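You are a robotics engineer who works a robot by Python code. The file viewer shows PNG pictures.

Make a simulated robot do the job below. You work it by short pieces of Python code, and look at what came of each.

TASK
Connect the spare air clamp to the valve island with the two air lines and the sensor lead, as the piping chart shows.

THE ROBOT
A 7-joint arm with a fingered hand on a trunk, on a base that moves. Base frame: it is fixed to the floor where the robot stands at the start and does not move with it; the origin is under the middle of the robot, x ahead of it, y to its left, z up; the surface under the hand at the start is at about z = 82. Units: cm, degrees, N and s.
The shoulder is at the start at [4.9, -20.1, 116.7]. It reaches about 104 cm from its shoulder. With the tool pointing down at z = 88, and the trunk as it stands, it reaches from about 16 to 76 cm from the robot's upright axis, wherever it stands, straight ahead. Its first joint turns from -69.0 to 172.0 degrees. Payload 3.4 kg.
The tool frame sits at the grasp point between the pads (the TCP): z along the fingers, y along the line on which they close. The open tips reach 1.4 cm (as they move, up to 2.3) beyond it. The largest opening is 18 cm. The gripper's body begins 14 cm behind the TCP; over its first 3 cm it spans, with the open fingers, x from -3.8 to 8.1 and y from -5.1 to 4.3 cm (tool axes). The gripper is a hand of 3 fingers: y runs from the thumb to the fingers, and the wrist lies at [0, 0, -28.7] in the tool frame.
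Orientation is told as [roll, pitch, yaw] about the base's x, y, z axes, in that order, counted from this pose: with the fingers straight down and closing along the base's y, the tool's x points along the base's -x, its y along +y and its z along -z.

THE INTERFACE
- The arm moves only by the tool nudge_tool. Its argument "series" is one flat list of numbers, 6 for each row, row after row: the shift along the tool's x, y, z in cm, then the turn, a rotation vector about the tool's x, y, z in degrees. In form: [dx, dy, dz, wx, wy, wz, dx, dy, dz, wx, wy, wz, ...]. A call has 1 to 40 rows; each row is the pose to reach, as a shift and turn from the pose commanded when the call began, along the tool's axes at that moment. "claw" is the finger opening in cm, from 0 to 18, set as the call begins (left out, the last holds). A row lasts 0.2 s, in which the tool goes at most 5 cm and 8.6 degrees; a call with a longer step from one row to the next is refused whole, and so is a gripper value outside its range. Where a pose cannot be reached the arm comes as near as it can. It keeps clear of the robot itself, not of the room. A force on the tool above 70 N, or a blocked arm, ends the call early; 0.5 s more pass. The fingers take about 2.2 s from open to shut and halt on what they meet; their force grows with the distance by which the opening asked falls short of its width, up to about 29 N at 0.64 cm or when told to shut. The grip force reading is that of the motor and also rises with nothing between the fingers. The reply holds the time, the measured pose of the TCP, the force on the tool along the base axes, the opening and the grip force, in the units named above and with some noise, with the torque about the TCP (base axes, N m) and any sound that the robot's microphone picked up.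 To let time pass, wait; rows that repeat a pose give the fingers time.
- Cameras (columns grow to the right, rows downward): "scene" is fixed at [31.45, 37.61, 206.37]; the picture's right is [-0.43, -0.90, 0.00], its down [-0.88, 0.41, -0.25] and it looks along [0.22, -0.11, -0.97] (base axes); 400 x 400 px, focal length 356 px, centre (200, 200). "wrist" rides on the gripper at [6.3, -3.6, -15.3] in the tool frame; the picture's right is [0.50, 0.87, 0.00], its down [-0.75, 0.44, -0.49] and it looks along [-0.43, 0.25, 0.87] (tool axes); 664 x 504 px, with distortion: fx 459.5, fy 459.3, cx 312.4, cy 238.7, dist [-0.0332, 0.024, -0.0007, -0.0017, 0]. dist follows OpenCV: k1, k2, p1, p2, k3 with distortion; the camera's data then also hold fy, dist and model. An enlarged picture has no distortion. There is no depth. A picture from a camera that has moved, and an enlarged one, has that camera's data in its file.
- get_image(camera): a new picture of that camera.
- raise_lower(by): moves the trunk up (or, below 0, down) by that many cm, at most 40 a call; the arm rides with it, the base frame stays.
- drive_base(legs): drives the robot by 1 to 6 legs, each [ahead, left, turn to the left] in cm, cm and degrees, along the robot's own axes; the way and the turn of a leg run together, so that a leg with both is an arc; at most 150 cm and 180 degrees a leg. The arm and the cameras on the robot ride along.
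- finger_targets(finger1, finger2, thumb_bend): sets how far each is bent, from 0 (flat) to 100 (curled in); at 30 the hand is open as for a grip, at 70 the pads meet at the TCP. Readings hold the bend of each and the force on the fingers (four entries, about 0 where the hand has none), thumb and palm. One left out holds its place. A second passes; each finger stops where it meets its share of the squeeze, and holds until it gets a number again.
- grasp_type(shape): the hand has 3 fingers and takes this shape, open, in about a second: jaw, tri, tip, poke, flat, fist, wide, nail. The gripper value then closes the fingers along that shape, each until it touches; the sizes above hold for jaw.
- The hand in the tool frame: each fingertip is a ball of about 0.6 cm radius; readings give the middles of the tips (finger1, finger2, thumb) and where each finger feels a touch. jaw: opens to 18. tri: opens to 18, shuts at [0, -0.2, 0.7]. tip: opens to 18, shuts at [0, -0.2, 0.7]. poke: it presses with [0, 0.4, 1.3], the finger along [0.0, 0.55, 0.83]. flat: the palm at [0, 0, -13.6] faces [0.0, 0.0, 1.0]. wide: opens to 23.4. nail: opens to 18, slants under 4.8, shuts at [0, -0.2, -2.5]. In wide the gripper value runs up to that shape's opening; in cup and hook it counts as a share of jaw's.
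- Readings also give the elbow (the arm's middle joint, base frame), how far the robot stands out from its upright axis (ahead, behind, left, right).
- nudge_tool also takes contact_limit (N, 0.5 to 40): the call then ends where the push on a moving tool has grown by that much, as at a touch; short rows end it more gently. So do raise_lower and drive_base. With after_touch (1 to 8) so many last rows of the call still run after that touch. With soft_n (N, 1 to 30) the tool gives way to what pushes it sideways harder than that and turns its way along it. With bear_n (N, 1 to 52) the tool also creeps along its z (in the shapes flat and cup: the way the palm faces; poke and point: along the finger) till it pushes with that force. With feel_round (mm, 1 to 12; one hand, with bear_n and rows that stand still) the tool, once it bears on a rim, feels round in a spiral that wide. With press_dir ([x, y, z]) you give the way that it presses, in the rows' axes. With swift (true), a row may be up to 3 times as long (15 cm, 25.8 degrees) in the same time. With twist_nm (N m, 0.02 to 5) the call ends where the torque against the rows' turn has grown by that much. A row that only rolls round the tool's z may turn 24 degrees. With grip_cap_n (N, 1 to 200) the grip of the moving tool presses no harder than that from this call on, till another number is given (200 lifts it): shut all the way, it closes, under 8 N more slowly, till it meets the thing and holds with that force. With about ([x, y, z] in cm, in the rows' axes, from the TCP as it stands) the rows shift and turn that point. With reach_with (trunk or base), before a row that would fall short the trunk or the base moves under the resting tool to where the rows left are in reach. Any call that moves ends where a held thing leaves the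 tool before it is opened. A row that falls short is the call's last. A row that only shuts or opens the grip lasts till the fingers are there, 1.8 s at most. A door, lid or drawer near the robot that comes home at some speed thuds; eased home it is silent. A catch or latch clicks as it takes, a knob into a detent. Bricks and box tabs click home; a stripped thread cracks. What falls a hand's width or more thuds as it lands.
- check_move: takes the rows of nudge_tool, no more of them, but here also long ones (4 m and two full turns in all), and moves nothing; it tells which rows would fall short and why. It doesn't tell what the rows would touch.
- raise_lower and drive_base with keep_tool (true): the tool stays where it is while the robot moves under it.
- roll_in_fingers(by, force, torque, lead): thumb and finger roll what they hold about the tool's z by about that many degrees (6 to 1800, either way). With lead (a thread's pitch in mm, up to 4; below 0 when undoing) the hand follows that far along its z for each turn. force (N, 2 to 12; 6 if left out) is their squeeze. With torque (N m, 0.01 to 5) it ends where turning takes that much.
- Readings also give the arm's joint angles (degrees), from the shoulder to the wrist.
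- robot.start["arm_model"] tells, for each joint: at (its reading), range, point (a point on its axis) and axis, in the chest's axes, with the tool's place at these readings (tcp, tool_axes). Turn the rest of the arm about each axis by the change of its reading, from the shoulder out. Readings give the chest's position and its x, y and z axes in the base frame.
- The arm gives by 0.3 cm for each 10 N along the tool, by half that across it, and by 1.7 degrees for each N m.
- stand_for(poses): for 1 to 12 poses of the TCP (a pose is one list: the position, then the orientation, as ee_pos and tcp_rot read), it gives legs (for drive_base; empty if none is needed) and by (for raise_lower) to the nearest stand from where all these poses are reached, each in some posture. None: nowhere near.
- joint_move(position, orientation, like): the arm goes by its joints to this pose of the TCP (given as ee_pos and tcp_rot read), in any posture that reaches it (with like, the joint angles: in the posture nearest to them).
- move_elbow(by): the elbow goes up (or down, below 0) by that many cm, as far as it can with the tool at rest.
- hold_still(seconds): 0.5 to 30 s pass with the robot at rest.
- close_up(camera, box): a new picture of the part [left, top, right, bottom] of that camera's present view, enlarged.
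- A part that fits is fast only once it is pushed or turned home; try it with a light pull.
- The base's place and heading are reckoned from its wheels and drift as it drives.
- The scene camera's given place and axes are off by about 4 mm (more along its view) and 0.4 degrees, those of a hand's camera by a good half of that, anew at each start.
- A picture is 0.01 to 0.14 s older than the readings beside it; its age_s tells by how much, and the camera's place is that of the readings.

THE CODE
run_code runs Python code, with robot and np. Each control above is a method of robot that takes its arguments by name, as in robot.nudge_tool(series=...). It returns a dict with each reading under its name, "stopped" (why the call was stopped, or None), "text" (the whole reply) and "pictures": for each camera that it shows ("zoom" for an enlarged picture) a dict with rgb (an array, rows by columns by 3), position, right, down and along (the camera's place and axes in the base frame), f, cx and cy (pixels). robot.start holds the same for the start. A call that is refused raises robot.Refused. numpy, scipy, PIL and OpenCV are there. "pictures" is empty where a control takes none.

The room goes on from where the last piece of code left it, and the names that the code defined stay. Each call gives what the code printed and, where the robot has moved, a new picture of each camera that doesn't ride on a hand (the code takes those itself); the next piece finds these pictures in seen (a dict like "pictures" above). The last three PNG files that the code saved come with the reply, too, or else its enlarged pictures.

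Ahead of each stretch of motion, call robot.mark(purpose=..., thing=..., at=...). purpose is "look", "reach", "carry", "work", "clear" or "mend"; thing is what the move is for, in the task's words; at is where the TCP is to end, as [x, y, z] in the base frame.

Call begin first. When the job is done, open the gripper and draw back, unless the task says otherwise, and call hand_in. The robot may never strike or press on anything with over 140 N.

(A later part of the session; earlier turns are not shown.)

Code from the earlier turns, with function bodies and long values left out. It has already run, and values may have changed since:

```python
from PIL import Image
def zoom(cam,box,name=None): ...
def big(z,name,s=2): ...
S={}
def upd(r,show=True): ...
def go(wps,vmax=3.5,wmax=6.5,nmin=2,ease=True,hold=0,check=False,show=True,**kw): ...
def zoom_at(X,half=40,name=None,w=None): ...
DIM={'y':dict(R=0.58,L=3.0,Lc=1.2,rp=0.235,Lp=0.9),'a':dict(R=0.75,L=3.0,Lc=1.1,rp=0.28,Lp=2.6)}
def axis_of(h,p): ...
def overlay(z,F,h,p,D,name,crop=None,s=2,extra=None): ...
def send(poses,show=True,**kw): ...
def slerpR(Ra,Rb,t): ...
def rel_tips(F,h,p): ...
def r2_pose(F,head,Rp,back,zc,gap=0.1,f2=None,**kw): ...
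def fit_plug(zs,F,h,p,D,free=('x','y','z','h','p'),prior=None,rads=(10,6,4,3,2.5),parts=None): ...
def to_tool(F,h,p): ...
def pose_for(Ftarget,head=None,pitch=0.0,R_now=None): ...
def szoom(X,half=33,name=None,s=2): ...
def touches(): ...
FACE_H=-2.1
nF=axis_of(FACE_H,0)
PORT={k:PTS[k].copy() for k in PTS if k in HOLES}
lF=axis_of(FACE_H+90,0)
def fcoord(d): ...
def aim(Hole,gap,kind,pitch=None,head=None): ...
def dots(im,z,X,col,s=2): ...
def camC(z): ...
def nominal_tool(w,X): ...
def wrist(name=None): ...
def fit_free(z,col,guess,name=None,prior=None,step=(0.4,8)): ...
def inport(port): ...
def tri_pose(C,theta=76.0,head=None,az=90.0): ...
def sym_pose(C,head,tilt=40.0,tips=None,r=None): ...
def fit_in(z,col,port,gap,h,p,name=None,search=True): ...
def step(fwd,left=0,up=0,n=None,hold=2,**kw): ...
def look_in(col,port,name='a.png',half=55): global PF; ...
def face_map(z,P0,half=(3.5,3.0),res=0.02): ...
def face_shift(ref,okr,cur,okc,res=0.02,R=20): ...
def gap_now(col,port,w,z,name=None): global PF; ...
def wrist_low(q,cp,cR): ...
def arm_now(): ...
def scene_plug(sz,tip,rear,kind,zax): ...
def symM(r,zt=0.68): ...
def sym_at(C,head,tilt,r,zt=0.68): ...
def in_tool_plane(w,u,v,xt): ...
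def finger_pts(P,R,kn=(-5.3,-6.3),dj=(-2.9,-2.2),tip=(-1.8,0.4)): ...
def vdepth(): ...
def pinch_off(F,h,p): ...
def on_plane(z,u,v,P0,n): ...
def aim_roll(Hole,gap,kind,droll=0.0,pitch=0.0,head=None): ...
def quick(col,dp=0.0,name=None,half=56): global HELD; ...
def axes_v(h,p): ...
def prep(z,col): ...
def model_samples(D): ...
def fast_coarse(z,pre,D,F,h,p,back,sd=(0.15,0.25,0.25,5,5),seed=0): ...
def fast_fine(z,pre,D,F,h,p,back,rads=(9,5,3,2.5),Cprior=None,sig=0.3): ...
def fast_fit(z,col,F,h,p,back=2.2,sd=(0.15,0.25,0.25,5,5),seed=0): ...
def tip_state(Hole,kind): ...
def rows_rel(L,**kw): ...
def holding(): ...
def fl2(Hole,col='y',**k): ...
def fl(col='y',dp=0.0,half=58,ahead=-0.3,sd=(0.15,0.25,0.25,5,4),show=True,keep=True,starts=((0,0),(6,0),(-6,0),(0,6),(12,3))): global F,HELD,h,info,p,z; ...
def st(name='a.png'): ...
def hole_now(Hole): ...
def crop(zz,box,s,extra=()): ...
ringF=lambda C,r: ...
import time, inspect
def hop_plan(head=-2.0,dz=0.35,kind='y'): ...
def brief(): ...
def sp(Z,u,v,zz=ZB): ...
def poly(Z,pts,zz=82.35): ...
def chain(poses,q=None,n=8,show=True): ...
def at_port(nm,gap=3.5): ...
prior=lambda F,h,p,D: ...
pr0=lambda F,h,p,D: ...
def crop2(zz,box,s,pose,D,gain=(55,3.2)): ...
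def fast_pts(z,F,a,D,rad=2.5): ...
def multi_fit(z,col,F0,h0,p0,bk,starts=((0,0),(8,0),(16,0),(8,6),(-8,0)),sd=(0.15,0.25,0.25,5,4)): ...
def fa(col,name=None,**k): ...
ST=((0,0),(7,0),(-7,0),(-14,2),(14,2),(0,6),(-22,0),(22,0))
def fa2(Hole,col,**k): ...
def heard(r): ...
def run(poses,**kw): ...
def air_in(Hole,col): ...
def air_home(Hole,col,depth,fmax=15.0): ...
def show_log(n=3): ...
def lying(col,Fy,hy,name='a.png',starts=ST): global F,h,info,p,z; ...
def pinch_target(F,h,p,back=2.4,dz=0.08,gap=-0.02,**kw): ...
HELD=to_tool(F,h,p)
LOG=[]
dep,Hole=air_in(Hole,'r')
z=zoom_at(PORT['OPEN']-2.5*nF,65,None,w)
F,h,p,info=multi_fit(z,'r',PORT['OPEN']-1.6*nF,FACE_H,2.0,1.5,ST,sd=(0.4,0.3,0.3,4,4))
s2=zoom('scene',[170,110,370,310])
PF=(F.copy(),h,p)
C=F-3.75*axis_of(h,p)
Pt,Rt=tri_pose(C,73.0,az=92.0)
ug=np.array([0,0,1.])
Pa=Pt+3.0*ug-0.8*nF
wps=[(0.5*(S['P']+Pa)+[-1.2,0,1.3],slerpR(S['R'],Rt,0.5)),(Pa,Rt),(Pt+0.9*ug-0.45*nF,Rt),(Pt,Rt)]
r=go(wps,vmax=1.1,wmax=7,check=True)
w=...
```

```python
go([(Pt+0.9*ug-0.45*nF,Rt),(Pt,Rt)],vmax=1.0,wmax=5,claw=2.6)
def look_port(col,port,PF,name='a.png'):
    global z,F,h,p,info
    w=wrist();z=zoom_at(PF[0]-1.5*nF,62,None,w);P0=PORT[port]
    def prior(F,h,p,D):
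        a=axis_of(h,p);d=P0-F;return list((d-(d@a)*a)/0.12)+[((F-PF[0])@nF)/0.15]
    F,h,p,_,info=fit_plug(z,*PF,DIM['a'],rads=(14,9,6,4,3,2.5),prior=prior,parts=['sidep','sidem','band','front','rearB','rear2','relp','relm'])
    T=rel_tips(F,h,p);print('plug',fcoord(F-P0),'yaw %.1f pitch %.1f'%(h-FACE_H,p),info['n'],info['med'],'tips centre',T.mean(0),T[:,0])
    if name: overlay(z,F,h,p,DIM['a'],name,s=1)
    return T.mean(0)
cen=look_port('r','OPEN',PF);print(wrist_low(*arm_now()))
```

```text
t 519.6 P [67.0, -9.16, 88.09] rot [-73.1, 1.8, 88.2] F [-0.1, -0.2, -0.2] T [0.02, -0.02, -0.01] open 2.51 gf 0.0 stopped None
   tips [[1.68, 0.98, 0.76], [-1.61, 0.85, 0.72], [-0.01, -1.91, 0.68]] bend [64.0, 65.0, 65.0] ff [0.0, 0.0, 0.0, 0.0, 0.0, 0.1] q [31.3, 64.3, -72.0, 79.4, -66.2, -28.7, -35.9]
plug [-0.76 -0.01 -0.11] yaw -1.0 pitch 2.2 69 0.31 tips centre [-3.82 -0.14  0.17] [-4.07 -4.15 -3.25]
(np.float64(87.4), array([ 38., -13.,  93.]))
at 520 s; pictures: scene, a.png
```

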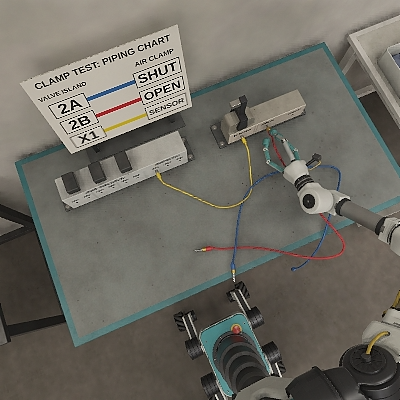

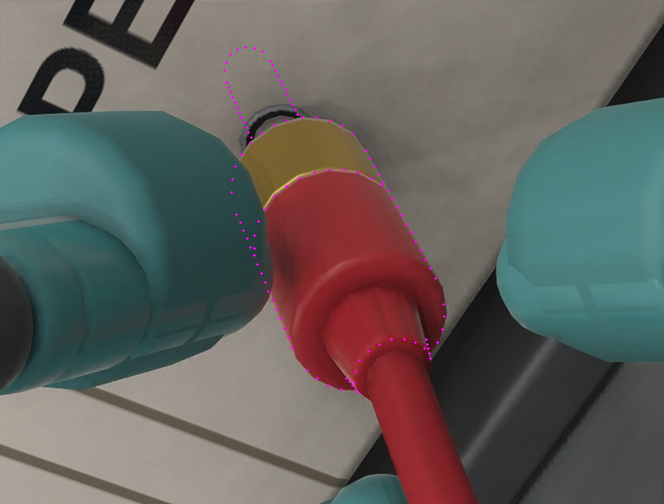

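```python
robot.mark(purpose='work',thing='red air line plug into OPEN',at=[float(x) for x in S['P']+1.1*nF])
r=send([(S['P']+0.1*lF+0.05*nF-[0,0,0.03],S['R'])]*4,claw=0.1,grip_cap_n=13);touches();print(r.get('mean force'))
if np.linalg.norm(r['mean force'][1:])<4:
    r=step(1.85,0,0.0,n=11,hold=2,contact_limit=22);touches()
w=wrist();z=zoom_at(PORT['OPEN']-1.5*nF,45,'a.png',w);sz=szoom(PORT['OPEN']+[-1,0,0],12,'b.png')
```

```text
t 520.9 P [66.95, -8.94, 88.03] rot [-73.1, 1.8, 88.2] F [-2.8, 0.2, 2.6] T [0.01, -0.15, 0.0] open 0.92 gf 9.8 stopped None
   tips [[0.84, 0.4, 0.76], [-0.67, 0.26, 0.69], [0.01, -1.0, 0.61]] bend [69.0, 70.0, 67.0] ff [6.9, 5.0, 0.1, 0.0, 10.3, 0.0] q [31.3, 64.2, -72.0, 79.4, -66.0, -28.8, -36.2]
   touch 0 tip [67.53 -9.82 87.45] d [0.03 0.38 0.25]
   touch 1 tip [67.55 -8.3  87.56] d [ 0.01 -0.51  0.06]
   touch 2 tip [67.82 -8.95 88.81] d [ 0.31 -0.11 -0.25]
[-0.39, -0.18, 0.68]
t 523.8 P [68.28, -9.13, 88.14] rot [-73.3, 1.9, 88.2] F [-16.8, -0.3, 4.8] T [0.02, -0.13, -0.06] open 0.95 gf 12.9 stopped None
   tips [[0.82, 0.5, 0.76], [-0.53, 0.48, 0.66], [0.01, -0.91, 0.51]] bend [69.0, 70.0, 67.0] ff [13.9, 8.4, 0.1, 0.0, 21.0, 0.1] q [32.4, 62.5, -71.6, 76.7, -66.9, -27.2, -35.6]
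   mean [-16.08, -0.36, 5.41] ['heard: snap']
   touch 0 tip [68.84 -9.99 87.47] d [0.23 0.31 0.18]
   touch 1 tip [68.79 -8.64 87.47] d [ 0.1  -0.23  0.24]
   touch 2 tip [69.03 -9.14 88.86] d [ 0.41 -0.13 -0.18]
at 524 s; pictures: scene, a.png, b.png
```

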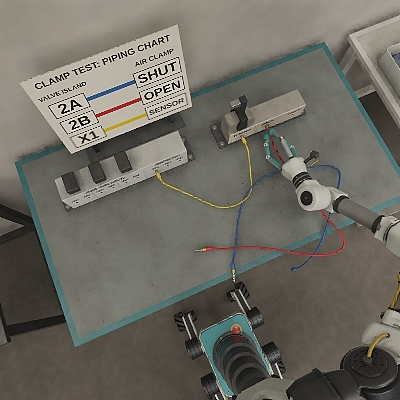

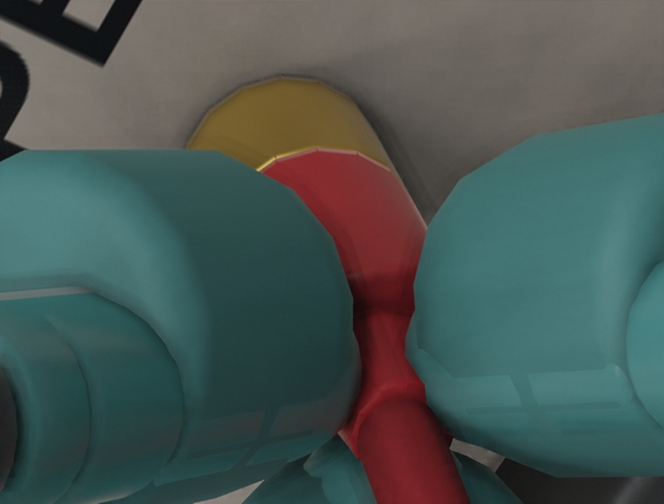

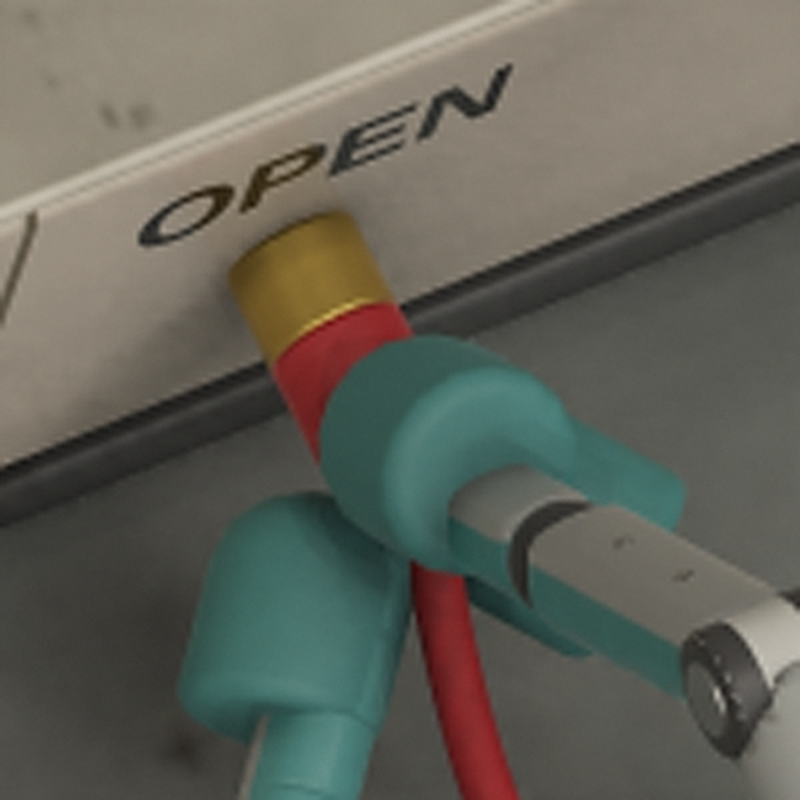

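```python
robot.mark(purpose='work',thing='red air line plug in OPEN, light pull',at=[float(x) for x in S['P']-0.6*nF])
step(-1.25,0,0.08,n=6,hold=2)
w=wrist();sz=szoom(PORT['OPEN']+[-1,0,0],12,'a.png')
robot.mark(purpose='clear',thing='red air line plug in OPEN',at=[float(x) for x in S['P']+[-3,0.5,7]])
send([(S['P']+0.25*nF,S['R'])]*3,claw=3.6,show=False)
go([(S['P']+[-0.5,0,2.5],S['R']),(S['P']+[-3.0,0.5,7.0],S['R'])],vmax=2.2)
s2=zoom('scene',[180,220,260,300]);big(s2,'b.png',2)
s3=zoom('scene',[130,100,380,350]);big(s3,'c.png',2)
```

```text
t 525.5 P [68.04, -9.11, 88.13] rot [-73.2, 1.8, 88.2] F [7.0, -0.4, 0.2] T [0.01, -0.08, 0.01] open 0.77 gf 12.5 stopped None
   tips [[0.8, 0.35, 0.88], [-0.62, 0.14, 0.72], [-0.07, -0.94, 0.58]] bend [69.0, 70.0, 67.0] ff [8.3, 6.0, 0.0, 0.0, 9.0, 0.1] q [31.7, 63.3, -71.4, 78.1, -66.4, -27.8, -36.0]
   mean [5.87, -0.05, 0.18] []
t 528.4 P [64.8, -8.37, 95.16] rot [-73.0, 1.9, 88.2] F [-0.4, 0.1, -1.0] T [0.0, 0.01, 0.0] open 3.62 gf 0.1 stopped None
   tips [[2.16, 1.34, 0.72], [-2.08, 1.21, 0.7], [-0.01, -2.42, 0.88]] bend [62.0, 62.0, 62.0] ff [0.0, 0.0, 0.0, 0.0, 0.1, 0.1] q [31.7, 72.9, -71.7, 94.6, -52.1, -31.6, -49.0]
at 528 s; pictures: scene, a.png, b.png, c.png
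```

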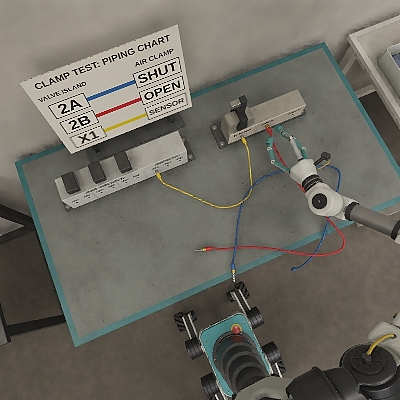

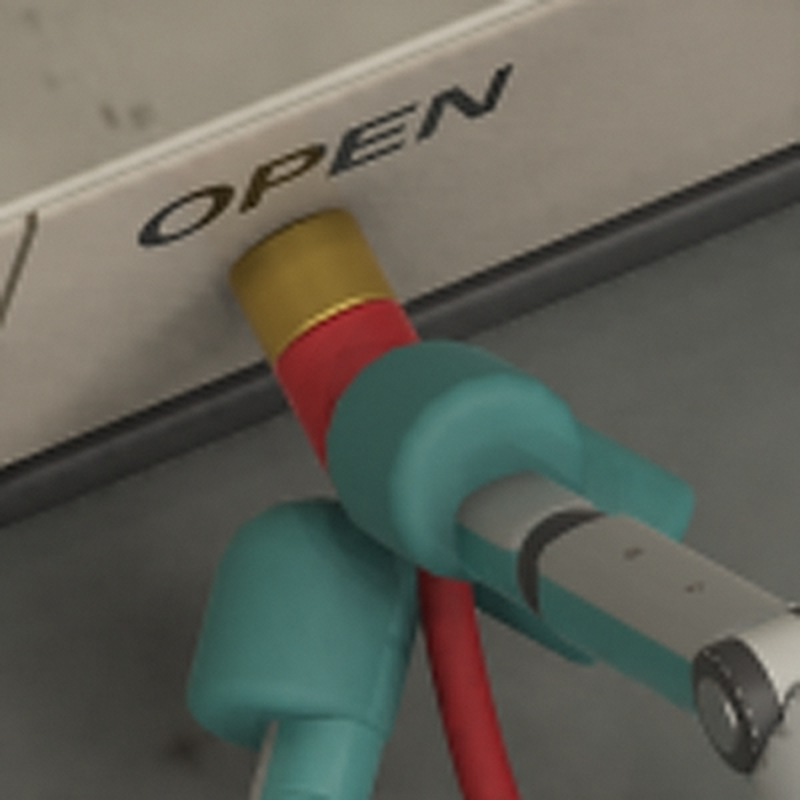

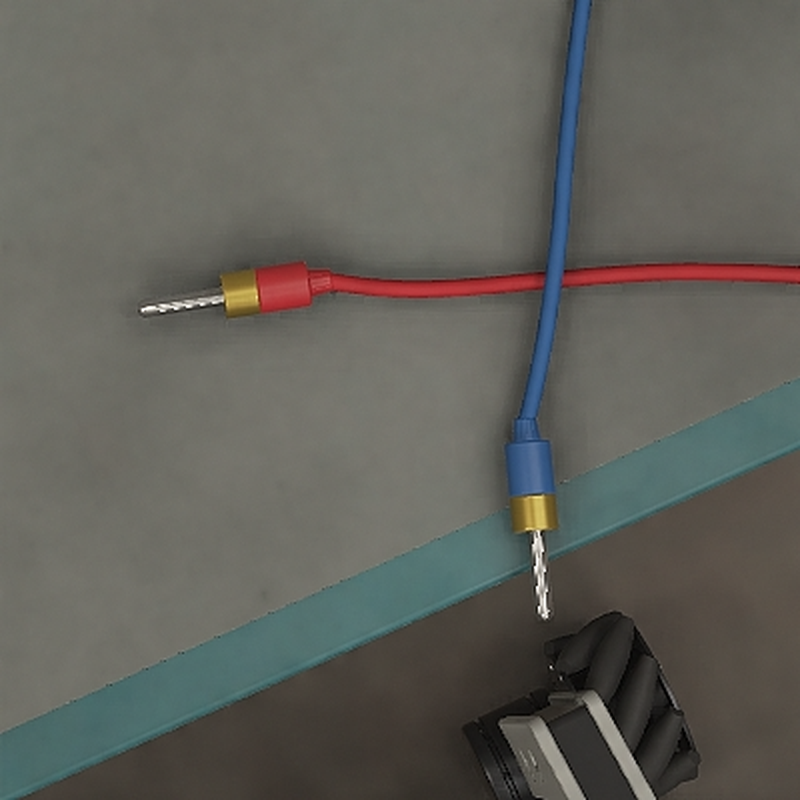

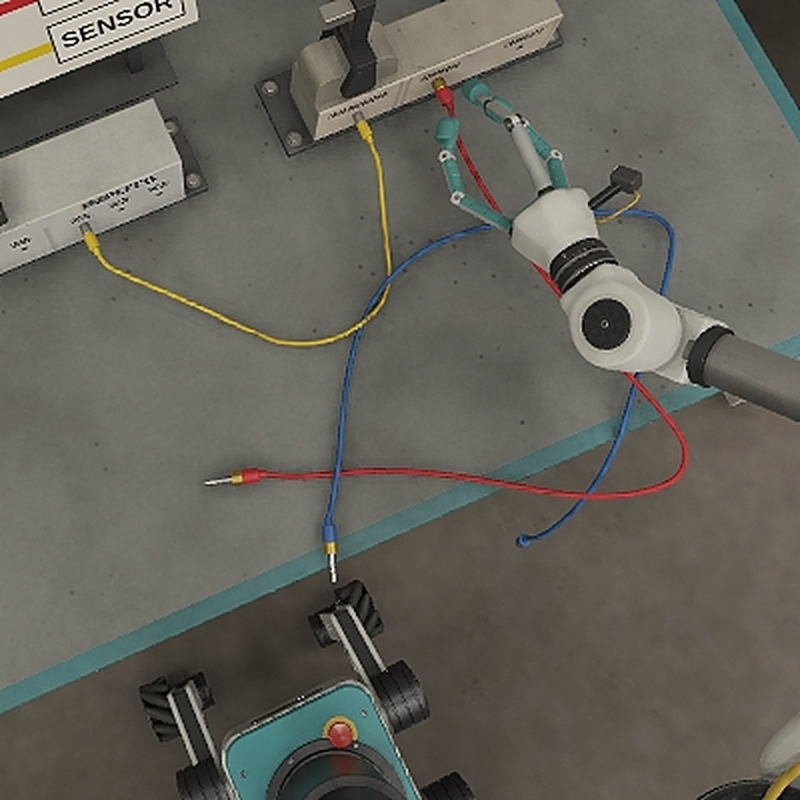

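```python
fr,re_,tp=sp(s2,222,294),sp(s2,309,283),sp(s2,138,311);hy=np.degrees(np.arctan2(*(tp-re_)[[1,0]]));Fy=fr+[-0.2,0.15,-0.15];print(Fy,hy)
KW=dict(tilt=18.0,az=21.0,roll=0.5)
Pg,Rg=r2_pose(Fy,hy,0.79,2.35,82.85,gap=0.1,f2=(-0.78,0.46,0.8),**KW)
wps=[(0.55*S['P']+0.45*Pg+[0,0,5.0],slerpR(S['R'],Rg,0.55)),(Pg+[0,-1.0,5.0],Rg),(Pg+[0,0,2.2],Rg)]
r=go(wps,vmax=3.8,wmax=7,check=True)
if 'every row' in r['text']:
    robot.mark(purpose='reach',thing='red air line, second plug',at=[float(x) for x in Pg])
    r=upd(robot.finger_targets(finger1=100,finger2=62,thumb_bend=60.5),False)
    go(wps,vmax=3.8,wmax=7,grip_cap_n=16)
    r=upd(robot.finger_targets(finger1=100,finger2=69.5,thumb_bend=60.5))
    Fy,hy,ok=lying('r',Fy,hy)
```

```text
[42.58 30.71 82.7 ] 74.00141083813948
15 every row is in reach
fingertips at the last pose, as now bent (base frame): [[40.0, 25.7, 84.1], [39.7, 29.8, 85.3], [43.5, 28.1, 85.0]]
t 534.2 P [40.96, 27.74, 85.48] rot [-6.0, -17.0, 95.7] F [-0.6, 0.7, -0.4] T [0.02, 0.0, 0.01] open 7.13 gf 0.1 stopped None
   tips [[-3.89, -2.22, -6.96], [-2.08, 1.21, 0.7], [-0.08, -2.89, 0.77]] bend [100.0, 62.0, 60.0] ff [0.0, 0.0, 0.0, 0.0, 0.1, 0.1] q [59.4, 52.1, -92.3, 129.8, 56.4, -64.5, -104.5]
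t 535.0 P [40.96, 27.73, 85.47] rot [-6.0, -17.0, 95.7] F [-0.5, 0.3, -0.1] T [-0.02, -0.02, 0.02] open 7.13 gf 0.0 stopped None
   tips [[-3.89, -2.22, -6.96], [-0.79, 0.4, 0.74], [-0.08, -2.89, 0.77]] bend [100.0, 69.0, 60.0] ff [0.0, 0.1, 0.0, 0.0, 0.0, 0.0] q [59.4, 52.1, -92.3, 129.8, 56.4, -64.5, -104.5]
lying [42.5  30.66 82.76] 73.1 0.4 {'n': 100, 'med': 0.48, 'inl': 88, 'tries': [88]} tips [-2.55  1.08  2.28 -2.   -2.24  2.37]
at 535 s; pictures: scene, a.png
```

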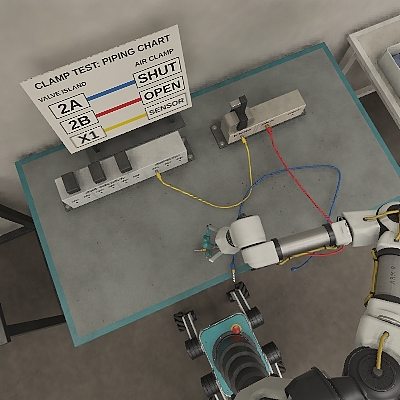

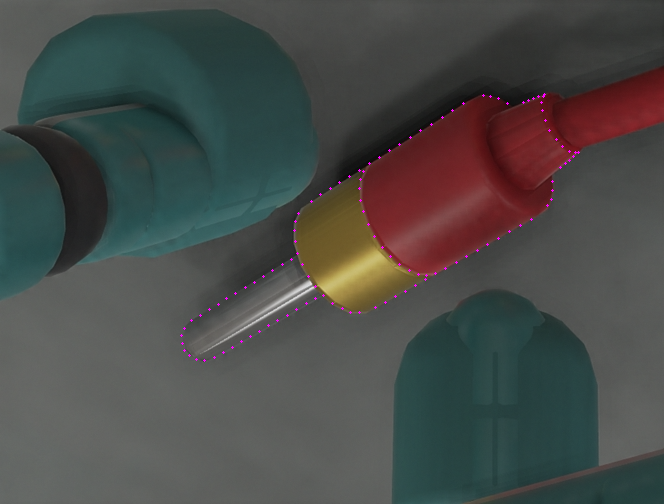

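```python
def lower_to(col,dz=0.05,name='a.png'):
    global HELD
    F0,h0,p0=F.copy(),h,p;Pg,Rg=pinch_target(F,h,p,dz=dz,gap=0.02,**KW);P0,R0=S['P'].copy(),S['R'].copy()
    n=max(3,int(np.ceil((P0[2]-Pg[2]-0.3)/0.45)));poses=[]
    for i in range(1,n+1):
        s_=min(1,2.0*i/n);q=P0+(Pg-P0)*s_;q[2]=P0[2]+(Pg[2]+0.3-P0[2])*i/n;poses.append((q,slerpR(R0,Rg,s_)))
    r=run(poses+[(Pg+[0,0,d_],Rg) for d_ in (0.15,0.0)],contact_limit=1.8);touches()
    w=wrist();HELD=to_tool(F0,h0,p0);fa(col,name,starts=ST);return r
robot.mark(purpose='reach',thing='red air line, second plug',at=[float(x) for x in Pg])
r=lower_to('r')
```

```text
t 536.8 F [0.7, -0.2, 0.6] None ff 0.1 0.0 tips [[-0.65, 0.37, 0.79], [-0.08, -2.89, 0.77]]  []
  look: front [42.51 30.6  82.61] head 71.4 pitch -1.9 {'n': 93, 'med': 0.47, 'inl': 82, 'tries': [82], 'ok': True} az 23.0 back 2.19 (0.05, -3.8)
    tips [-2.54  1.42 -0.04 -1.84 -1.81  0.17] span 3.31 pin tip [43.36 33.13 82.52]
at 537 s; pictures: scene, a.png
```

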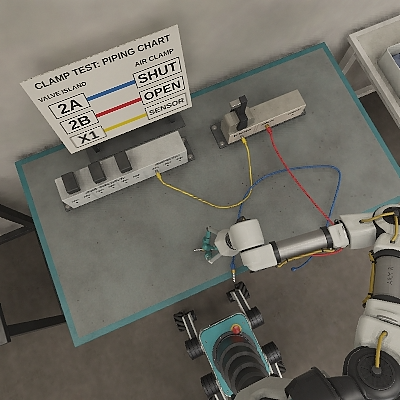

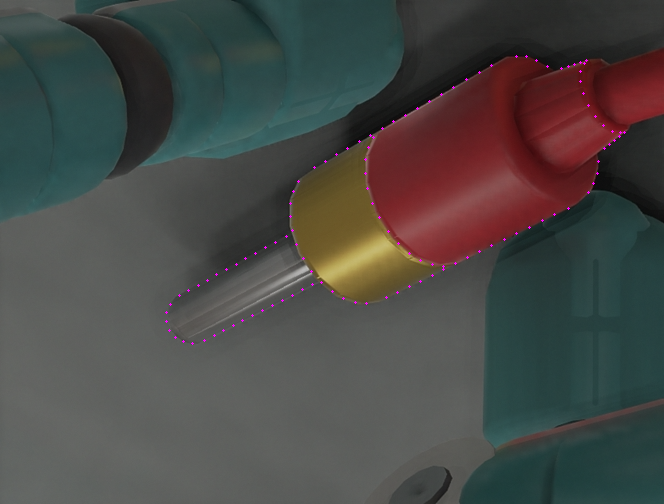

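```python
rows_rel([(0,0,0.08)])
r=upd(robot.finger_targets(finger1=100,finger2=70.4,thumb_bend=69.5)); print(r.get('mean force'));touches()
fa('r','a.png',starts=ST)
robot.mark(purpose='carry',thing='red air line, second plug to 2B',at=[67.5,49.8,88.3])
if holding() and S['r']['ft_force'][2]<3.0:
    rows_rel([(0,0,0.15),(0,0,0.35),(0,0,0.55),(0,0,0.65)]);touches();fa('r','b.png',starts=ST);print(HELD)
```

```text
t 537.2 F [0.7, -0.4, -0.4] None ff 0.1 0.0 tips [[-0.65, 0.37, 0.79], [-0.08, -2.89, 0.77]] None []
t 538.6 P [40.7, 27.87, 83.47] rot [-6.3, -17.0, 95.2] F [-1.3, -0.2, 2.3] T [-0.01, -0.06, -0.01] open 7.23 gf 7.8 stopped None
   tips [[-3.89, -2.22, -6.96], [-0.56, 0.32, 0.77], [0.05, -1.93, 0.96]] bend [100.0, 70.0, 66.0] ff [0.1, 6.7, 0.1, 0.0, 9.3, 0.0] q [57.1, 51.3, -93.2, 128.3, 53.0, -63.1, -103.4]
[-0.02, -0.01, 1.2]
   touch 1 tip [40.4  28.62 82.87] d [ 0.28 -0.    0.1 ]
   touch 2 tip [42.7  28.22 82.75] d [-0.18  0.11 -0.18]
  look: front [42.25 30.65 82.64] head 73.0 pitch -2.3 {'n': 84, 'med': 0.44, 'inl': 70, 'tries': [23, 68, 70, 70, 65, 69, 69, 68, 69], 'ok': True} az 21.3 back 2.27 (-0.03, 2.8)
    tips [-2.42  1.11  0.02 -2.12 -1.21 -0.09] span 2.34 pin tip [43.03 33.2  82.53]
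  t 539.7 F [0.0, 0.6, -0.6] None ff 6.4 6.4 tips [[-0.54, 0.3, 0.85], [-0.03, -2.16, 0.98]] None []
   touch 1 tip [40.48 28.66 83.27] d [ 0.44 -0.07  0.23]
   touch 2 tip [42.97 28.35 83.25] d [-0.51  0.16  0.04]
  look: front [42.45 30.58 83.24] head 73.5 pitch -0.8 {'n': 85, 'med': 0.28, 'inl': 80, 'tries': [80], 'ok': True} az 20.6 back 2.23 (-0.04, 0.3)
    tips [-2.44  1.2  -0.04 -2.03 -1.28 -0.05] span 2.52 pin tip [43.2  33.14 83.2 ]
(array([-2.29, -1.64,  1.59]), array([-0.89, -0.33,  0.32]))
at 540 s; pictures: scene, a.png, b.png
```

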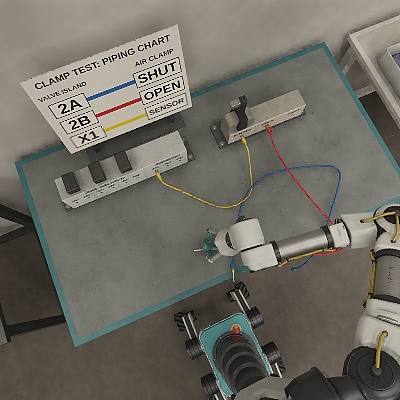

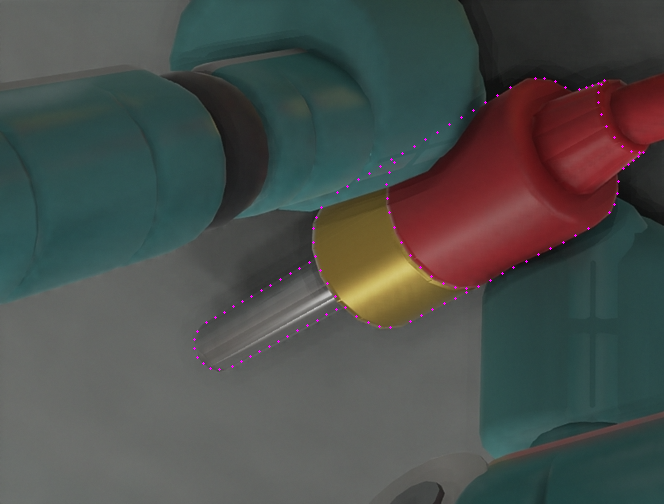

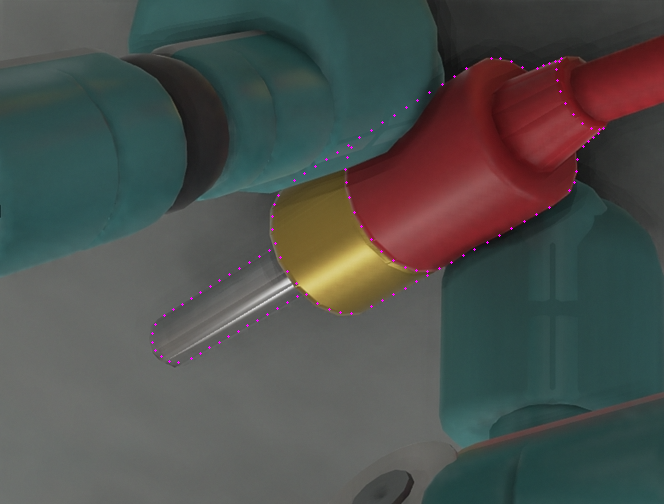

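```python
r=upd(robot.finger_targets(finger1=100,finger2=70.4,thumb_bend=69.5)); print(r.get('mean force'));touches()
fa('r','a.png',starts=ST);print(HELD)
rows_rel([(0,0,0.1)]*3);touches();fa('r','b.png',starts=ST);print(HELD)
```

```text
t 540.6 P [40.76, 27.91, 83.94] rot [-6.2, -17.0, 95.3] F [0.8, -0.2, 0.4] T [0.0, -0.02, 0.0] open 7.16 gf 7.7 stopped None
   tips [[-3.89, -2.22, -6.96], [-0.72, 1.21, 0.81], [-0.03, -1.14, 0.68]] bend [100.0, 67.0, 68.0] ff [0.0, 8.1, 0.0, 0.0, 8.1, 0.0] q [57.6, 51.4, -92.9, 128.8, 53.8, -63.6, -103.4]
[0.36, 0.21, -0.3]
   touch 1 tip [39.56 28.77 83.26] d [ 0.37 -0.16  0.1 ]
   touch 2 tip [41.94 28.21 83.42] d [-0.5   0.14 -0.09]
  look: front [42.31 30.37 83.41] head 67.5 pitch 7.1 {'n': 33, 'med': 0.22, 'inl': 29, 'tries': [17, 25, 28, 27, 25, 27, 29, 10, 15], 'ok': False} az 20.6 back 2.35 (0.21, -2.7)
    tips [-2.56  1.78  0.13 -2.15 -0.63  0.24] span 2.45 pin tip [43.33 32.82 83.74]
(array([-2.29, -1.64,  1.59]), array([-0.89, -0.33,  0.32]))
  t 541.6 F [0.4, -0.4, 0.5] [0.37, -0.24, -0.41] ff 8.0 8.2 tips [[-0.72, 1.21, 0.81], [-0.03, -1.14, 0.68]] None []
   touch 1 tip [39.58 28.86 83.63] d [ 0.42 -0.19  0.09]
   touch 2 tip [41.96 28.3  83.79] d [-0.4   0.09 -0.16]
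  look: front [42.19 30.37 83.84] head 66.9 pitch 9.2 {'n': 32, 'med': 0.67, 'inl': 27, 'tries': [23, 25, 27, 27, 19, 23, 27, 9, 16], 'ok': False} az 20.6 back 2.29 (0.14, -2.3)
    tips [-2.51  1.82  0.07 -2.07 -0.59  0.16] span 2.45 pin tip [43.22 32.79 84.27]
(array([-2.29, -1.64,  1.59]), array([-0.89, -0.33,  0.32]))
at 542 s; pictures: scene, a.png, b.png
```

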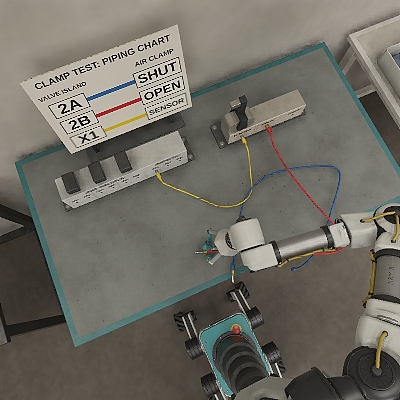

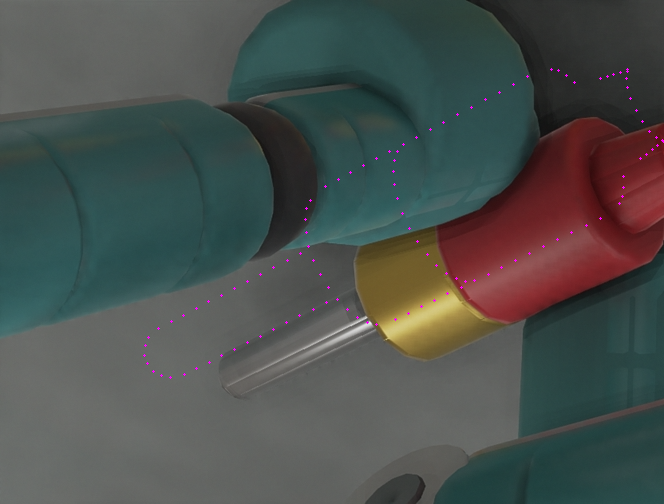

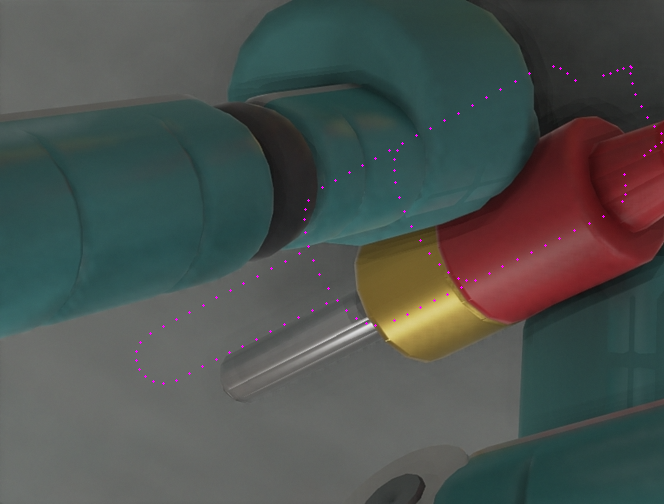

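```python
def midtips(): T=np.array(S['r']['fingertips']);return (T[1]+T[2])/2
def recentre():
    """put the guess of the held plug's axis through the middle of the tips, sideways only"""
    global HELD
    a=HELD[1];T=np.array(S['r']['fingertips']);u=T[1]-T[2];u-=(u@a)*a;u/=np.linalg.norm(u);HELD=(HELD[0]+((midtips()-HELD[0])@u)*u,a)
def fa2(Hole,col,**k):
    k.setdefault('starts',ST)
    if holding(): recentre()
    ok=fl(col,half=68,ahead=0.3,**k);LOG.append((z,F,h,p));d=tip_state(Hole,'a');print('  gap/left/up',d);return ok,d
src=inspect.getsource(air_in).replace("(0.28,0.0,-0.25,-0.5,-0.8,-1.1,-1.45,-1.8)","(0.28,0.0,-0.25,-0.5,-0.85,-1.25,-1.7,-2.1)");exec(src);AIR_SRC=src
LOG=[];THING='red air line plug into 2B';Hole=PORT['2B']-[0,0,0.03]
recentre();ok=fa('r',starts=ST)
if ok and -0.15<pinch_off(F,h,p)[0]<0.33:
    Pt,Rt=aim(Hole,1.15,'a',pitch=-1.5)
    wps=[pose_for(np.array(q),head=hd,pitch=pp) for q,hd,pp in (([44,35,85.3],67,-1),([49,44.5,86.8],46,-1),([57.5,51.3,87.8],15,-1.5),([65,50.4,87.8],-2,-1.5))]+[(Pt,Rt)]
    robot.mark(purpose='carry',thing='red air line, second plug to 2B',at=[float(x) for x in Pt])
    go(wps,vmax=3.2,wmax=6.5)
    dep,Hole=air_in(Hole,'r');print('depth',dep)
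    if dep is not None and dep>0.8:
        robot.mark(purpose='clear',thing='red air line plug in 2B',at=[float(x) for x in S['P']-0.3*nF])
        rows_rel([(-0.3,0,0)],grip_cap_n=5);r=upd(robot.finger_targets(finger1=100,finger2=63,thumb_bend=62))
    show_log()
else: overlay(z,F,h,p,DIM['a'],'a.png',s=1)
```

```text
look: front [41.47 30.62 83.57] head 70.8 pitch -0.1 {'n': 84, 'med': 0.49, 'inl': 56, 'tries': [56, 54, 54, 52, 55, 55, 56, 54, 54], 'ok': False} az 20.6 back 2.24 (0.02, -3.9)
    tips [-2.37  1.22 -0.06 -2.11 -1.22  0.11] span 2.45 pin tip [42.35 33.14 83.56]
at 542 s; pictures: a.png
```

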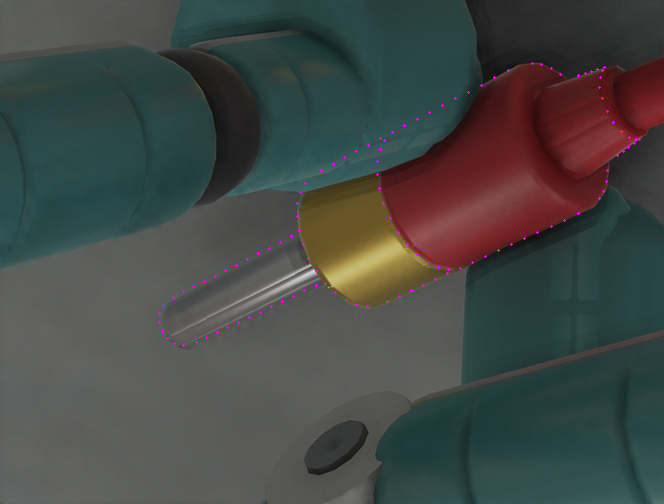

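```python
Image.fromarray(crop2(z,(140,40,660,370),2,(F,h,p),DIM['a'],(15,2.2))).resize((1300,825)).save('a.png')
for k_ in range(3):
    F2,h2,p2,D2,inf=fit_plug(z,F,h,p+2*(k_-1),DIM['a'],rads=(6,4,3,2.5));print(F2,round(h2,1),round(p2,1),inf['med'],F2+2.67*axis_of(h2,p2))
src=inspect.getsource(fl).replace("info['ok']=info['inl']>=42 and info['inl']>0.72*info['n']","info['ok']=info['inl']>=44 and info['inl']>0.6*info['n']");exec(src);FL_SRC=src
```

```text
[41.48 30.55 83.6 ] 70.9 -1.1 0.41 [42.36 33.08 83.55]
[41.46 30.6  83.56] 71.1 -0.7 0.44 [42.32 33.13 83.53]
[41.5  30.56 83.63] 70.0 0.6 0.39 [42.41 33.07 83.66]
at 542 s; pictures: a.png
```

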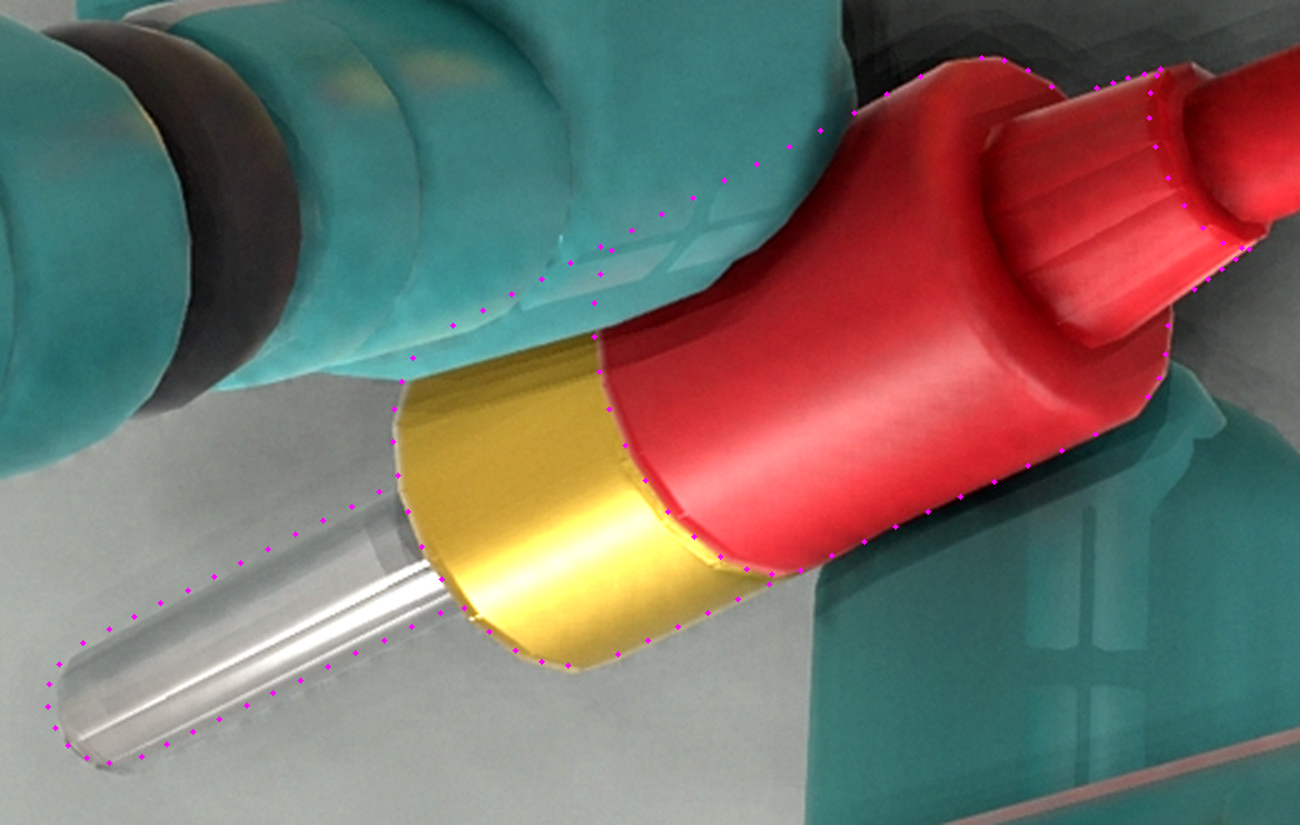

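```python
LOG=[];THING='red air line plug into 2B';Hole=PORT['2B']-[0,0,0.03]
recentre();ok=fa('r',starts=ST[:2])
if ok and -0.15<pinch_off(F,h,p)[0]<0.33:
    Pt,Rt=aim(Hole,1.15,'a',pitch=-1.5)
    wps=[pose_for(np.array(q),head=hd,pitch=pp) for q,hd,pp in (([43.5,35,85.3],66,-1),([49,44.5,86.8],46,-1),([57.5,51.3,87.8],15,-1.5),([65,50.4,87.8],-2,-1.5))]+[(Pt,Rt)]
    robot.mark(purpose='carry',thing='red air line, second plug to 2B',at=[float(x) for x in Pt])
    go(wps,vmax=3.2,wmax=6.5)
    dep,Hole=air_in(Hole,'r');print('depth',dep)
    if dep is not None and dep>0.8:
        robot.mark(purpose='clear',thing='red air line plug in 2B',at=[float(x) for x in S['P']-0.3*nF])
        rows_rel([(-0.3,0,0)],grip_cap_n=5);r=upd(robot.finger_targets(finger1=100,finger2=63,thumb_bend=62))
    show_log()
else: overlay(z,F,h,p,DIM['a'],'a.png',s=1)
```

```text
look: front [41.47 30.62 83.57] head 70.9 pitch -0.2 {'n': 85, 'med': 0.6, 'inl': 56, 'tries': [56, 53, 53], 'ok': True} az 23.5 back 2.24 (0.02, -3.9)
    tips [-2.36  1.22 -0.06 -2.11 -1.22  0.1 ] span 2.45 pin tip [42.34 33.14 83.56]
t 545.6 P [67.54, 49.48, 88.52] rot [-5.5, -15.9, 22.0] F [-0.7, -0.8, -0.1] T [-0.01, -0.02, 0.07] open 7.25 gf 9.7 stopped None
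   tips [[-3.89, -2.22, -6.96], [-0.18, 1.21, 0.81], [-0.02, -1.2, 0.9]] bend [100.0, 70.0, 69.0] ff [0.0, 9.2, 0.0, 0.1, 9.4, 0.1] q [64.8, -4.1, -80.1, 63.5, 46.8, -80.9, -44.5]
  look: front [69.89 50.52 87.89] head 24.6 pitch 8.7 {'n': 76, 'med': 0.45, 'inl': 60, 'tries': [8, 26, 32, 17, 18, 57, 24, 15, 60], 'ok': True} az -3.2 back 2.19 (0.09, -3.1)
  gap/left/up [ 2.03 -2.03 -0.48]
  hole seen [74.55 49.68 87.53]
  t 548.2 F [-0.5, 0.2, 0.3] None ff 9.3 9.6 tips [[-0.18, 1.21, 0.81], [-0.02, -1.2, 0.9]]  []
  look: front [71.19 50.01 87.83] head 4.9 pitch 8.0 {'n': 55, 'med': 0.34, 'inl': 44, 'tries': [31, 38, 42, 23, 21, 44, 41, 19, 34], 'ok': True} az -5.2 back 2.12 (0.02, -4.5)
  gap/left/up [ 0.45 -0.53 -0.67]
  t 549.9 F [0.4, -0.8, 0.0] None ff 9.4 9.5 tips [[-0.18, 1.21, 0.81], [-0.02, -1.2, 0.9]]  []
  look: front [71.18 50.02 87.9 ] head 5.1 pitch 9.3 {'n': 53, 'med': 0.26, 'inl': 45, 'tries': [42, 33, 45, 23, 23, 36, 44, 21, 45], 'ok': True} az -5.6 back 2.11 (0.0, -4.8)
  gap/left/up [ 0.47 -0.54 -0.8 ]
Traceback (most recent call last):
  File "code263", line 9, in <module>
    dep,Hole=air_in(Hole,'r');print('depth',dep)
             ~~~~~~^^^^^^^^^^
  File "code244", line 7, in run
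    r=send(poses,show=False,**kw);print('  t',r['time_s'],'F',r['ft_force'],r.get('mean force'),'ff',r['finger forces'][1],r['finger forces'][4],'tips',r['fingertips'][1:],(r['stopped'] or '')[:40],heard(r));return r
  File "code22", line 7, in send
    return upd(robot.nudge_tool(series=[float(x) for x in np.ravel(rows)],**kw),show)
               ~~~~~~~~~~~~~~~~^^^^^^^^^^^^^^^^^^^^^^^^^^^^^^^^^^^^^^^^^^^^^^^^
Refused: row 1 steps farther than a row can; nothing moved
at 550 s; pictures: scene, 1021_zoom.png, 1023_zoom.png, 1025_zoom.png
```

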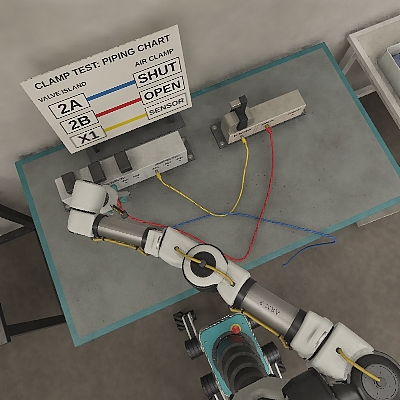

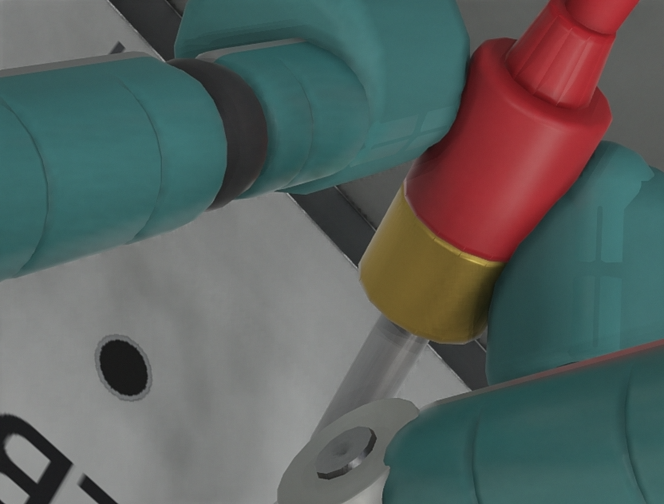

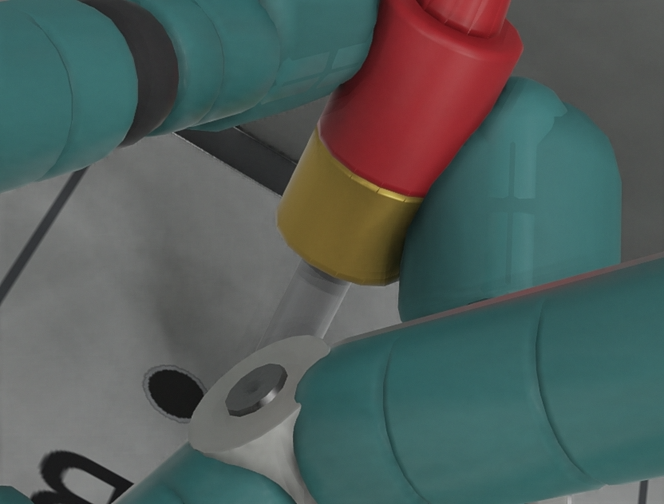

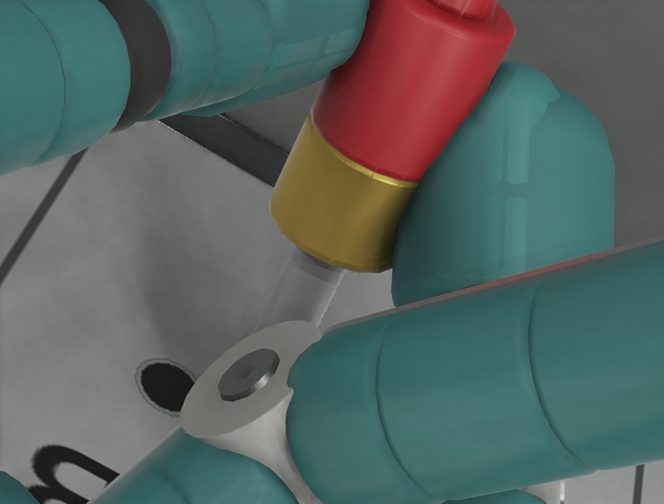

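```python
print(S['r']['text'][-700:])
ok,d=fa2(Hole,'r')
Pt,Rt=aim(Hole,0.55,'a',pitch=0.0)
P1=S['P']+np.array([-4.0,-0.3,83.8-F[2]])
robot.mark(purpose='mend',thing='red air line, second plug',at=[float(x) for x in P1])
go([(S['P']+[-2.0,0,-1.0],S['R']),(P1,S['R'])],vmax=1.8)
fa2(Hole,'r')
go([(Pt,Rt)],check=True)
s3=zoom('scene',[90,100,350,360]);big(s3,'b.png',2);w=wrist('a.png')
```

```text
0.0, 9.4, 0.0, 0.0, 9.5, 0.0]
fingertips: [[-3.89, -2.22, -6.96], [-0.18, 1.21, 0.81], [-0.02, -1.2, 0.9]]
touch: [-, [-0.08, 0.76, 0.8], [-0.03, -0.95, 0.93]]
joint angles: [75.4, -24.1, -96.4, 23.2, 73.9, -76.5, -38.2]
elbow: [33.65, 33.68, 124.07]
out of reach, approached as far as the arm can: row 1 (row 1: joint 2 at its end (1 is at the shoulder); short by 0.1 cm and 5.0 degrees)
joints allow a turn about the tool's z of: [210.0, -130.0]
trunk travel left (down, up): [-43.4, 10.8]
robot x, y, heading: [-1.47, 35.22, -0.4]
stands out: [74.2, 25.6, 27.9, 27.9]
chest position: [-0.38, 35.15, 132.81]
chest axes: [[0.9999, -0.0052, -0.0105], [0.0052, 1.0, 0.0005], [0.0105, -0.0005, 0.9999]]
  look: front [71.17 50.02 87.92] head 5.3 pitch 9.8 {'n': 50, 'med': 0.38, 'inl': 45, 'tries': [42, 44, 41, 31, 25, 42, 45, 26, 44], 'ok': True} az -5.7 back 2.11 (0.0, -4.9)
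  gap/left/up [ 0.48 -0.72 -0.55]
t 554.7 P [64.66, 49.56, 84.36] rot [-5.8, -8.0, -0.6] F [0.9, -0.5, -0.2] T [-0.01, 0.01, 0.04] open 7.24 gf 9.5 stopped None
   tips [[-3.89, -2.22, -6.96], [-0.18, 1.21, 0.81], [-0.02, -1.2, 0.9]] bend [100.0, 70.0, 69.0] ff [0.0, 9.2, 0.0, 0.0, 9.5, 0.0] q [69.5, -12.0, -91.3, 48.7, 62.2, -80.6, -24.8]
  look: front [67.2  49.41 83.68] head 3.5 pitch 5.6 {'n': 54, 'med': 0.21, 'inl': 52, 'tries': [47, 50, 50, 52, 17, 52, 50, 20, 19], 'ok': True} az -4.3 back 2.16 (0.04, -4.0)
  gap/left/up [4.39 0.11 3.88]
4 would fall short: row 2, 3, 4 (row 2: joint 2 at its end (1 is at the shoulder); short by 0.7 cm and 1.0 degrees; the last pose is in reach with the trunk moved by -20.0 cm; with reach_with the robot looks for a place from which the rows are in reach)
fingertips at the last pose, as now bent (base frame): [[72.3, 48.1, 95.9], [68.9, 51.0, 87.9], [68.5, 48.7, 88.0]]
at 557 s; pictures: scene, b.png, a.png
```

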